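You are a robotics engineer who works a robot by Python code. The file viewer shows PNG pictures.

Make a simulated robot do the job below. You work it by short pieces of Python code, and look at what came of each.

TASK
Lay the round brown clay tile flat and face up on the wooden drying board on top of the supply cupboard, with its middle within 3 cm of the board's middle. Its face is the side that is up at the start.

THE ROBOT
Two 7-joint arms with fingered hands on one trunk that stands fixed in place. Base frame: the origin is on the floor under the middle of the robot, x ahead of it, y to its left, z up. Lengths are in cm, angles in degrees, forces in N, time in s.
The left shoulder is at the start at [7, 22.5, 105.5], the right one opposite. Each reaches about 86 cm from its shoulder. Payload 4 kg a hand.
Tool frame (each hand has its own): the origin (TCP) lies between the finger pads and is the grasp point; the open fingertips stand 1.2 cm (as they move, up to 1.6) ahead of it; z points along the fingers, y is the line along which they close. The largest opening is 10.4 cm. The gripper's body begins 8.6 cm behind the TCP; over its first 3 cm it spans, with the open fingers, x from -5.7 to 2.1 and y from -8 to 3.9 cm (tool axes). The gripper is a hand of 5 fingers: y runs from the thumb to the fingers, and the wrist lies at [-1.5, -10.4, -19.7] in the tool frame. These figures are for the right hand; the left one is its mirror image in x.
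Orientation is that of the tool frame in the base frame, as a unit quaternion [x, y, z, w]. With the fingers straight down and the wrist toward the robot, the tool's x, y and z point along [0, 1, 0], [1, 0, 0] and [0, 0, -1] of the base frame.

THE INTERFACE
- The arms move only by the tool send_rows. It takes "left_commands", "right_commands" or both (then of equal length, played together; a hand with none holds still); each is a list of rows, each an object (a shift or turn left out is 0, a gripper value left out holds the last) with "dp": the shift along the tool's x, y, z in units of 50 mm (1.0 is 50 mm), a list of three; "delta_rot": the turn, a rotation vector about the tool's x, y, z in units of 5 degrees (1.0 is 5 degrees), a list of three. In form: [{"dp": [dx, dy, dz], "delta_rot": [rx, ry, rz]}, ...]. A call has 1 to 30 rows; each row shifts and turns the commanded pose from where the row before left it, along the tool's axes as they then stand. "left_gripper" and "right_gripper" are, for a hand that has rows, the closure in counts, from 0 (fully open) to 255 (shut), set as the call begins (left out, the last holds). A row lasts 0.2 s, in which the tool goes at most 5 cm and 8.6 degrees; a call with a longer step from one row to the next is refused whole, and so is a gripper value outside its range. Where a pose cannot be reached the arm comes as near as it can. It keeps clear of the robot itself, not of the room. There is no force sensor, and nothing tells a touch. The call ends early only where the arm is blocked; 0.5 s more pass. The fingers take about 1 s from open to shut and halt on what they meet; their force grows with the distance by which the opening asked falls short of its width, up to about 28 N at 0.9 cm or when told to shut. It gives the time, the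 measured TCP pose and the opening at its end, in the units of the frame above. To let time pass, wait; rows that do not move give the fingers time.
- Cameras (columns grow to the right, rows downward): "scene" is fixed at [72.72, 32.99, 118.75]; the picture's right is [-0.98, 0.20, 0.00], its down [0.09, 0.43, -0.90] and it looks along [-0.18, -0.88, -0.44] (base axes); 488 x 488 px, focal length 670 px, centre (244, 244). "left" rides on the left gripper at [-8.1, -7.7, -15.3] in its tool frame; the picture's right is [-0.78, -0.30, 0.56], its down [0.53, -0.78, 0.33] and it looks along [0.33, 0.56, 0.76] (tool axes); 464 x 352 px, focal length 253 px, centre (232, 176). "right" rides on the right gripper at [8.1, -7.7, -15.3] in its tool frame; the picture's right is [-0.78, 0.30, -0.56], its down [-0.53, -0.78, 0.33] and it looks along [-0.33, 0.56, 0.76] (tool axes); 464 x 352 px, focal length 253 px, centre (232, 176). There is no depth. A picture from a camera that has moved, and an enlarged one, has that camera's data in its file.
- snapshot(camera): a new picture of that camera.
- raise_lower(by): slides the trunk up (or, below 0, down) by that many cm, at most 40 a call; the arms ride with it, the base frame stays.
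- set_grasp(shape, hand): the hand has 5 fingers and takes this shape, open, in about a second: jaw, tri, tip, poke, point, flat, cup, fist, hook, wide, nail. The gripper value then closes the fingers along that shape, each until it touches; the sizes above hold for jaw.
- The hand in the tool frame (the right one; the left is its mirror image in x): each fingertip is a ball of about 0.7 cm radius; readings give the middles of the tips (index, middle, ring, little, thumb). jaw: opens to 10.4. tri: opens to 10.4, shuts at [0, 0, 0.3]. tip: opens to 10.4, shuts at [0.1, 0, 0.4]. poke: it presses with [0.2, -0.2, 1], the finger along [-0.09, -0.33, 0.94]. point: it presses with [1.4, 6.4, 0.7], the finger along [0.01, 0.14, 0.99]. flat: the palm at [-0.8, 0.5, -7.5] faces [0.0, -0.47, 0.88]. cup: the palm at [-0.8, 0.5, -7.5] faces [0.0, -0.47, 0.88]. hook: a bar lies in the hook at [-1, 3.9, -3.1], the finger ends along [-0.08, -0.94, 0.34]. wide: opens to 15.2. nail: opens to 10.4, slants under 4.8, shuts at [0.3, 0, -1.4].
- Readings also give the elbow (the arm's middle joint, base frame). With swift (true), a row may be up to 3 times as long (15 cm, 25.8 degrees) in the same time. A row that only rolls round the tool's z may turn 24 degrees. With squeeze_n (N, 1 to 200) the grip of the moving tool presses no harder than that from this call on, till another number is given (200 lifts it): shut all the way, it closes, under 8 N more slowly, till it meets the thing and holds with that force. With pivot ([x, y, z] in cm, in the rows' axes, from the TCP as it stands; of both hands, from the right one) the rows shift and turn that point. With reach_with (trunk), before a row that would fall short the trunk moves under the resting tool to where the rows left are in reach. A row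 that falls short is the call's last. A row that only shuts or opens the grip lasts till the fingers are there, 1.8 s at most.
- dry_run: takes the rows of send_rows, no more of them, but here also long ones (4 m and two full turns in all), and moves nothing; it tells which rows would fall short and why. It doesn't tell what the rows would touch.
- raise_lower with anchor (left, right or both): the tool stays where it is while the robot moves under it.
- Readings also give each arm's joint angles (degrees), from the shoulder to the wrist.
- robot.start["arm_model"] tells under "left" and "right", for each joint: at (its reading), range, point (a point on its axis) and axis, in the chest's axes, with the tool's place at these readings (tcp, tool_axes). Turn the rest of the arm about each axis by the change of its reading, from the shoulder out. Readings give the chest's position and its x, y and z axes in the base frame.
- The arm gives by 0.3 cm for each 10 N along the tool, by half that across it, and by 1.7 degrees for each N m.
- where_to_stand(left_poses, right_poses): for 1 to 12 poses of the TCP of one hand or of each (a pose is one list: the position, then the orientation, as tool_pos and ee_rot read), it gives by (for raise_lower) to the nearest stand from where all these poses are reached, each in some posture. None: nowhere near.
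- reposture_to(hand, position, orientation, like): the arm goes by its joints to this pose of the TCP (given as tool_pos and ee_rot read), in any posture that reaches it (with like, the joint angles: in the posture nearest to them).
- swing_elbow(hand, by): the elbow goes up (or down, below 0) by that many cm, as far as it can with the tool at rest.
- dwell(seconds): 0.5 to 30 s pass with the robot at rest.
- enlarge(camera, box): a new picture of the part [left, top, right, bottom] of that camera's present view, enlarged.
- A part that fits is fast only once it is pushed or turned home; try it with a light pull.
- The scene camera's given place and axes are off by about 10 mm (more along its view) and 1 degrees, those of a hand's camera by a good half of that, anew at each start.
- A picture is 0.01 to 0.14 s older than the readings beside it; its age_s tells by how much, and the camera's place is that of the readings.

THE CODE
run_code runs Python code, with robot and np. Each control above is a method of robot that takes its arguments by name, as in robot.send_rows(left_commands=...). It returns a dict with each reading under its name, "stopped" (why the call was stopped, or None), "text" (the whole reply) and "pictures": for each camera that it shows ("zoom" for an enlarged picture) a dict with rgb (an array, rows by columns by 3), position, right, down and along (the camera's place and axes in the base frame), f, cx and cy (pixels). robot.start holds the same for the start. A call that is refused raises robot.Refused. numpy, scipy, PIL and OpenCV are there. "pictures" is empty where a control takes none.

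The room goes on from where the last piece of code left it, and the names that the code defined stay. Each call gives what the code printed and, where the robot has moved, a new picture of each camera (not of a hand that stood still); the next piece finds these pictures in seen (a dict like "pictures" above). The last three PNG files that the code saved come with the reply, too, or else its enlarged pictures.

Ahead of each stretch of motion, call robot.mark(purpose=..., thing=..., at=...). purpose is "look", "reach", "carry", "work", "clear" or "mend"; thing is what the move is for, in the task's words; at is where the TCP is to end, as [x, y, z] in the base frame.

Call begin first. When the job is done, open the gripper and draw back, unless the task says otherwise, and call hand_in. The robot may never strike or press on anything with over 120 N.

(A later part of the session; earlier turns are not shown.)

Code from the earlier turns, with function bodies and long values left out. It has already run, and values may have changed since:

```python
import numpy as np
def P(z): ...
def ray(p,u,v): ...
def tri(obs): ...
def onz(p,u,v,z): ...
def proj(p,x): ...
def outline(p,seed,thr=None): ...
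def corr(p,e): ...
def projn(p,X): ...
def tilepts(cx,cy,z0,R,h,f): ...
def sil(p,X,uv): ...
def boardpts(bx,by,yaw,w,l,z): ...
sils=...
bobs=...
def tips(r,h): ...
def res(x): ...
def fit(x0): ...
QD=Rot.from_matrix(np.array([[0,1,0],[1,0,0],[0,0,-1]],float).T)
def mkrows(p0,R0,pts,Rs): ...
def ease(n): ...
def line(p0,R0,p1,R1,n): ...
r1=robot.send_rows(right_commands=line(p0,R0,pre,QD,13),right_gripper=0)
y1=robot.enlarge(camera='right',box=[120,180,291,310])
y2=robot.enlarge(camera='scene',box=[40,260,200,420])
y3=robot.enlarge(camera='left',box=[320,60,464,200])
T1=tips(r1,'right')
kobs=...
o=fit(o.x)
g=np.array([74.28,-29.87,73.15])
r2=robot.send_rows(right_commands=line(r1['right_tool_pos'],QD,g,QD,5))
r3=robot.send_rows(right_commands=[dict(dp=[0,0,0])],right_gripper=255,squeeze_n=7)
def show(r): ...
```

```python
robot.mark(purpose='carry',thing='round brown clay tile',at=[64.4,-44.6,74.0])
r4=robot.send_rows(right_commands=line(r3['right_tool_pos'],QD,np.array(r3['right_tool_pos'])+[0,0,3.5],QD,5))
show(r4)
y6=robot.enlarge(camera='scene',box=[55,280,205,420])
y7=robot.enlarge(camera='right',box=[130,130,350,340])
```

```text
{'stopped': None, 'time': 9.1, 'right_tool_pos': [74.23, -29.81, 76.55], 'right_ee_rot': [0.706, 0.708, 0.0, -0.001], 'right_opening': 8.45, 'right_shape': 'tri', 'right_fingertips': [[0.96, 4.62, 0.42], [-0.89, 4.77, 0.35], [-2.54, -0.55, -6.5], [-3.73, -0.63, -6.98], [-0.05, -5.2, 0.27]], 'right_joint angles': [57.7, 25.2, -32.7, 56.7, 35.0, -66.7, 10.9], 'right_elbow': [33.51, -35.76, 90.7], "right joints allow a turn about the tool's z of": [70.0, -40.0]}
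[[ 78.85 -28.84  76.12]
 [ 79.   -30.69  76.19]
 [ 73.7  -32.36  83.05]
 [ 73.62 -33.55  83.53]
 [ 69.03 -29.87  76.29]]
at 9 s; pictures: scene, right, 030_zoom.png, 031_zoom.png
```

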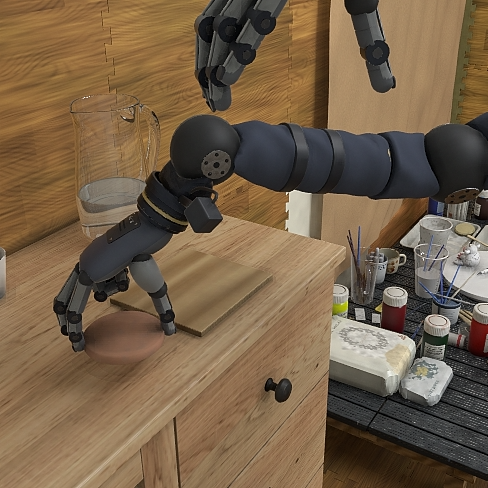

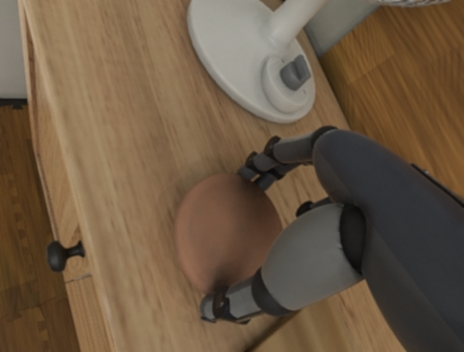

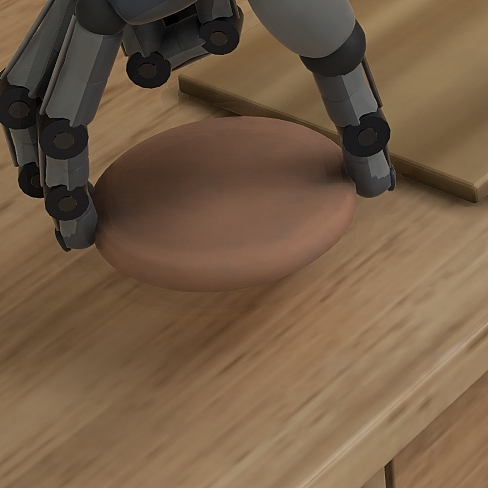

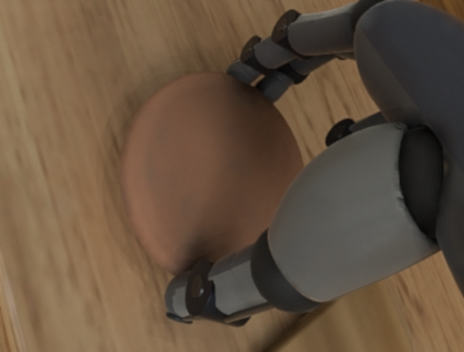

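```python
a=np.array(r4['right_tool_pos']);b=np.array([64.38,-44.58,73.97])
n=16;t=np.arange(1,n+1)/n
sm=lambda u:(lambda v:v*v*(3-2*v))(np.clip(u,0,1))
exy=sm(t/0.75);ez=sm((t-0.55)/0.45)
pts=[np.r_[a[:2]+(b-a)[:2]*e1,a[2]+(b-a)[2]*e2] for e1,e2 in zip(exy,ez)]
rows=mkrows(a,QD,pts,[QD]*n)
print(robot.dry_run(right_commands=rows)['text'])
r5=robot.send_rows(right_commands=rows)
show(r5)
y8=robot.enlarge(camera='scene',box=[100,220,280,360])
y9=robot.enlarge(camera='right',box=[90,100,370,350])
```

```text
every row is in reach
right fingertips at the last pose, as now bent (base frame): [[69.1, -43.7, 73.6], [69.2, -45.5, 73.6], [63.8, -47.1, 80.5], [63.8, -48.3, 81.0], [59.3, -44.6, 73.7]]
{'stopped': None, 'time': 12.7, 'right_tool_pos': [64.44, -44.57, 74.15], 'right_ee_rot': [0.706, 0.708, 0.001, 0.0], 'right_opening': 8.45, 'right_shape': 'tri', 'right_fingertips': [[0.96, 4.62, 0.42], [-0.89, 4.77, 0.35], [-2.66, -0.56, -6.56], [-3.73, -0.63, -6.98], [-0.05, -5.2, 0.27]], 'right_joint angles': [39.9, 46.6, -23.2, 73.0, 49.5, -64.4, 2.8], 'right_elbow': [23.28, -46.02, 88.87], "right joints allow a turn about the tool's z of": [120.0, -60.0]}
[[ 69.06 -43.6   73.74]
 [ 69.21 -45.45  73.81]
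 [ 63.88 -47.24  80.71]
 [ 63.81 -48.31  81.12]
 [ 59.24 -44.63  73.87]]
at 13 s; pictures: scene, right, 035_zoom.png, 036_zoom.png
```

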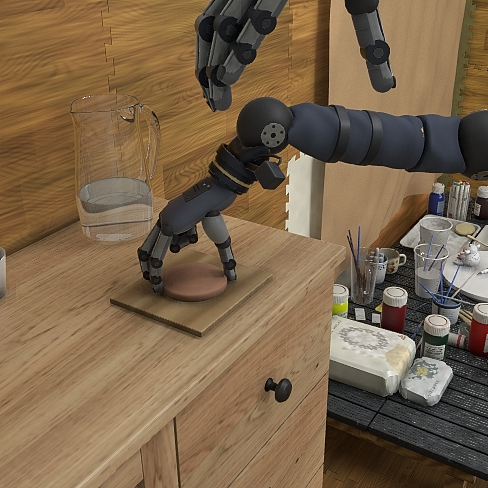

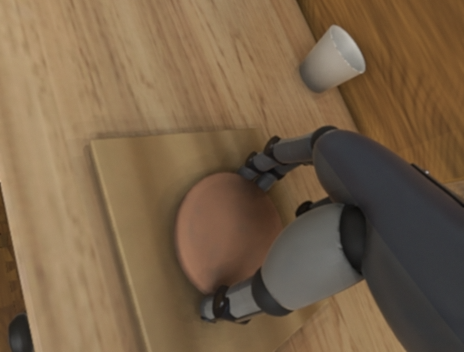

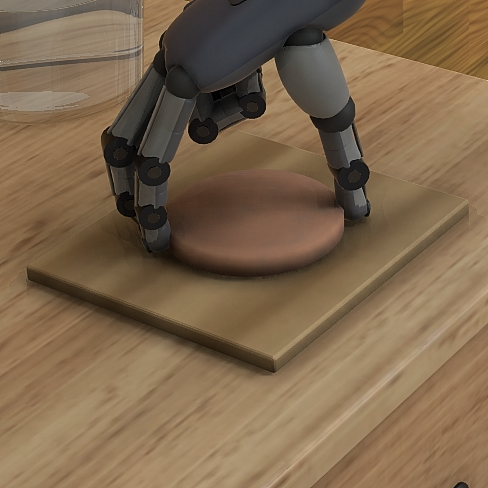

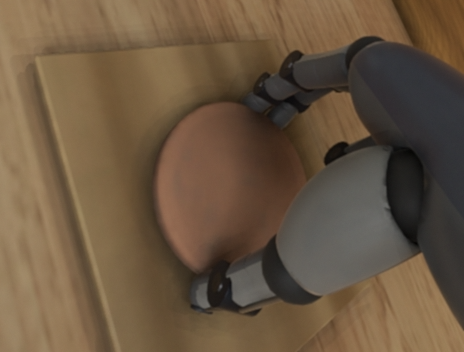

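```python
end=np.array([55.0,-43.5,88.0])
robot.mark(purpose='clear',thing='round brown clay tile',at=end.tolist())
r6=robot.send_rows(right_commands=[dict(dp=[0,0,0])],right_gripper=0)
print(r6['right_opening'],r6['right_tool_pos'])
if r6['right_opening']>9.8:
    a=np.array(r6['right_tool_pos']);n=10;t=np.arange(1,n+1)/n
    pts=[np.r_[a[:2]+(end-a)[:2]*e1,a[2]+(end-a)[2]*e2] for e1,e2 in zip(sm((t-0.3)/0.7),sm(t))]
    r7=robot.send_rows(right_commands=mkrows(a,QD,pts,[QD]*n));show(r7)
w1=robot.enlarge(camera='scene',box=[90,200,290,400])
w2=robot.enlarge(camera='right',box=[150,90,350,290])
```

```text
10.2 [64.41, -44.5, 74.02]
{'stopped': None, 'time': 16.9, 'right_tool_pos': [54.99, -43.51, 87.87], 'right_ee_rot': [0.706, 0.708, 0.0, 0.0], 'right_opening': 10.34, 'right_shape': 'tri', 'right_fingertips': [[0.84, 5.8, 0.35], [-0.84, 5.84, 0.33], [-2.53, -0.77, -5.48], [-3.66, -0.86, -6.26], [-0.03, -5.82, 0.16]], 'right_joint angles': [34.7, 62.7, -12.4, 101.2, 60.0, -82.0, 15.7], 'right_elbow': [17.22, -51.56, 94.1], "right joints allow a turn about the tool's z of": [170.0, -110.0]}
[[ 60.79 -42.65  87.52]
 [ 60.83 -44.33  87.54]
 [ 54.23 -46.04  93.35]
 [ 54.14 -47.17  94.13]
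 [ 49.17 -43.56  87.71]]
at 17 s; pictures: scene, right, 040_zoom.png, 041_zoom.png
```

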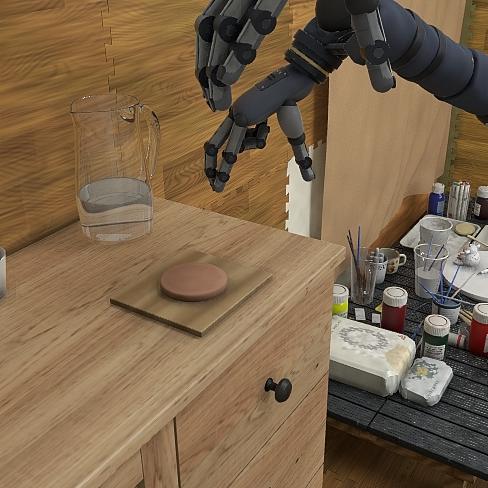

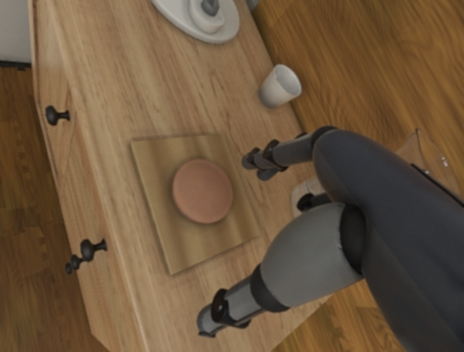

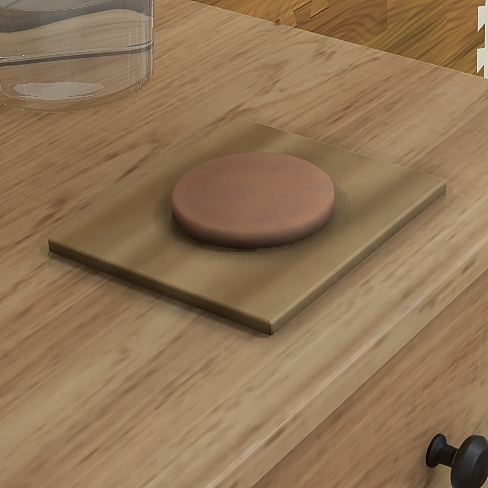

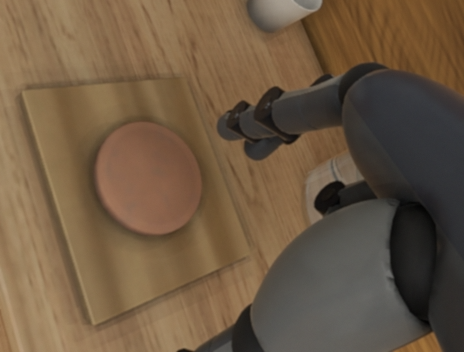

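```python
E=o.x[:18].reshape(3,6)
for p,cs,tc in ((corr(P(w1),E[0]),((48.5,240),(272,322),(446,181),(240,117.5)),(253,200)),(corr(P(w2),E[2]),((183,76),(23,91),(94,324),(249,257)),(148,179))):
    m=np.mean([onz(p,*c,72.77) for c in cs],0);t=onz(p,*tc,73.37)
    print(m.round(2),t.round(2),np.linalg.norm((m-t)[:2]).round(2))
```

```text
[ 64.33 -44.64  72.77] [ 64.33 -44.62  73.37] 0.02
[ 64.26 -44.51  72.77] [ 64.08 -44.43  73.37] 0.2
at 17 s; pictures: none, as the robot has not moved
```

Request:
hand_in()

```text
Handed in.
```

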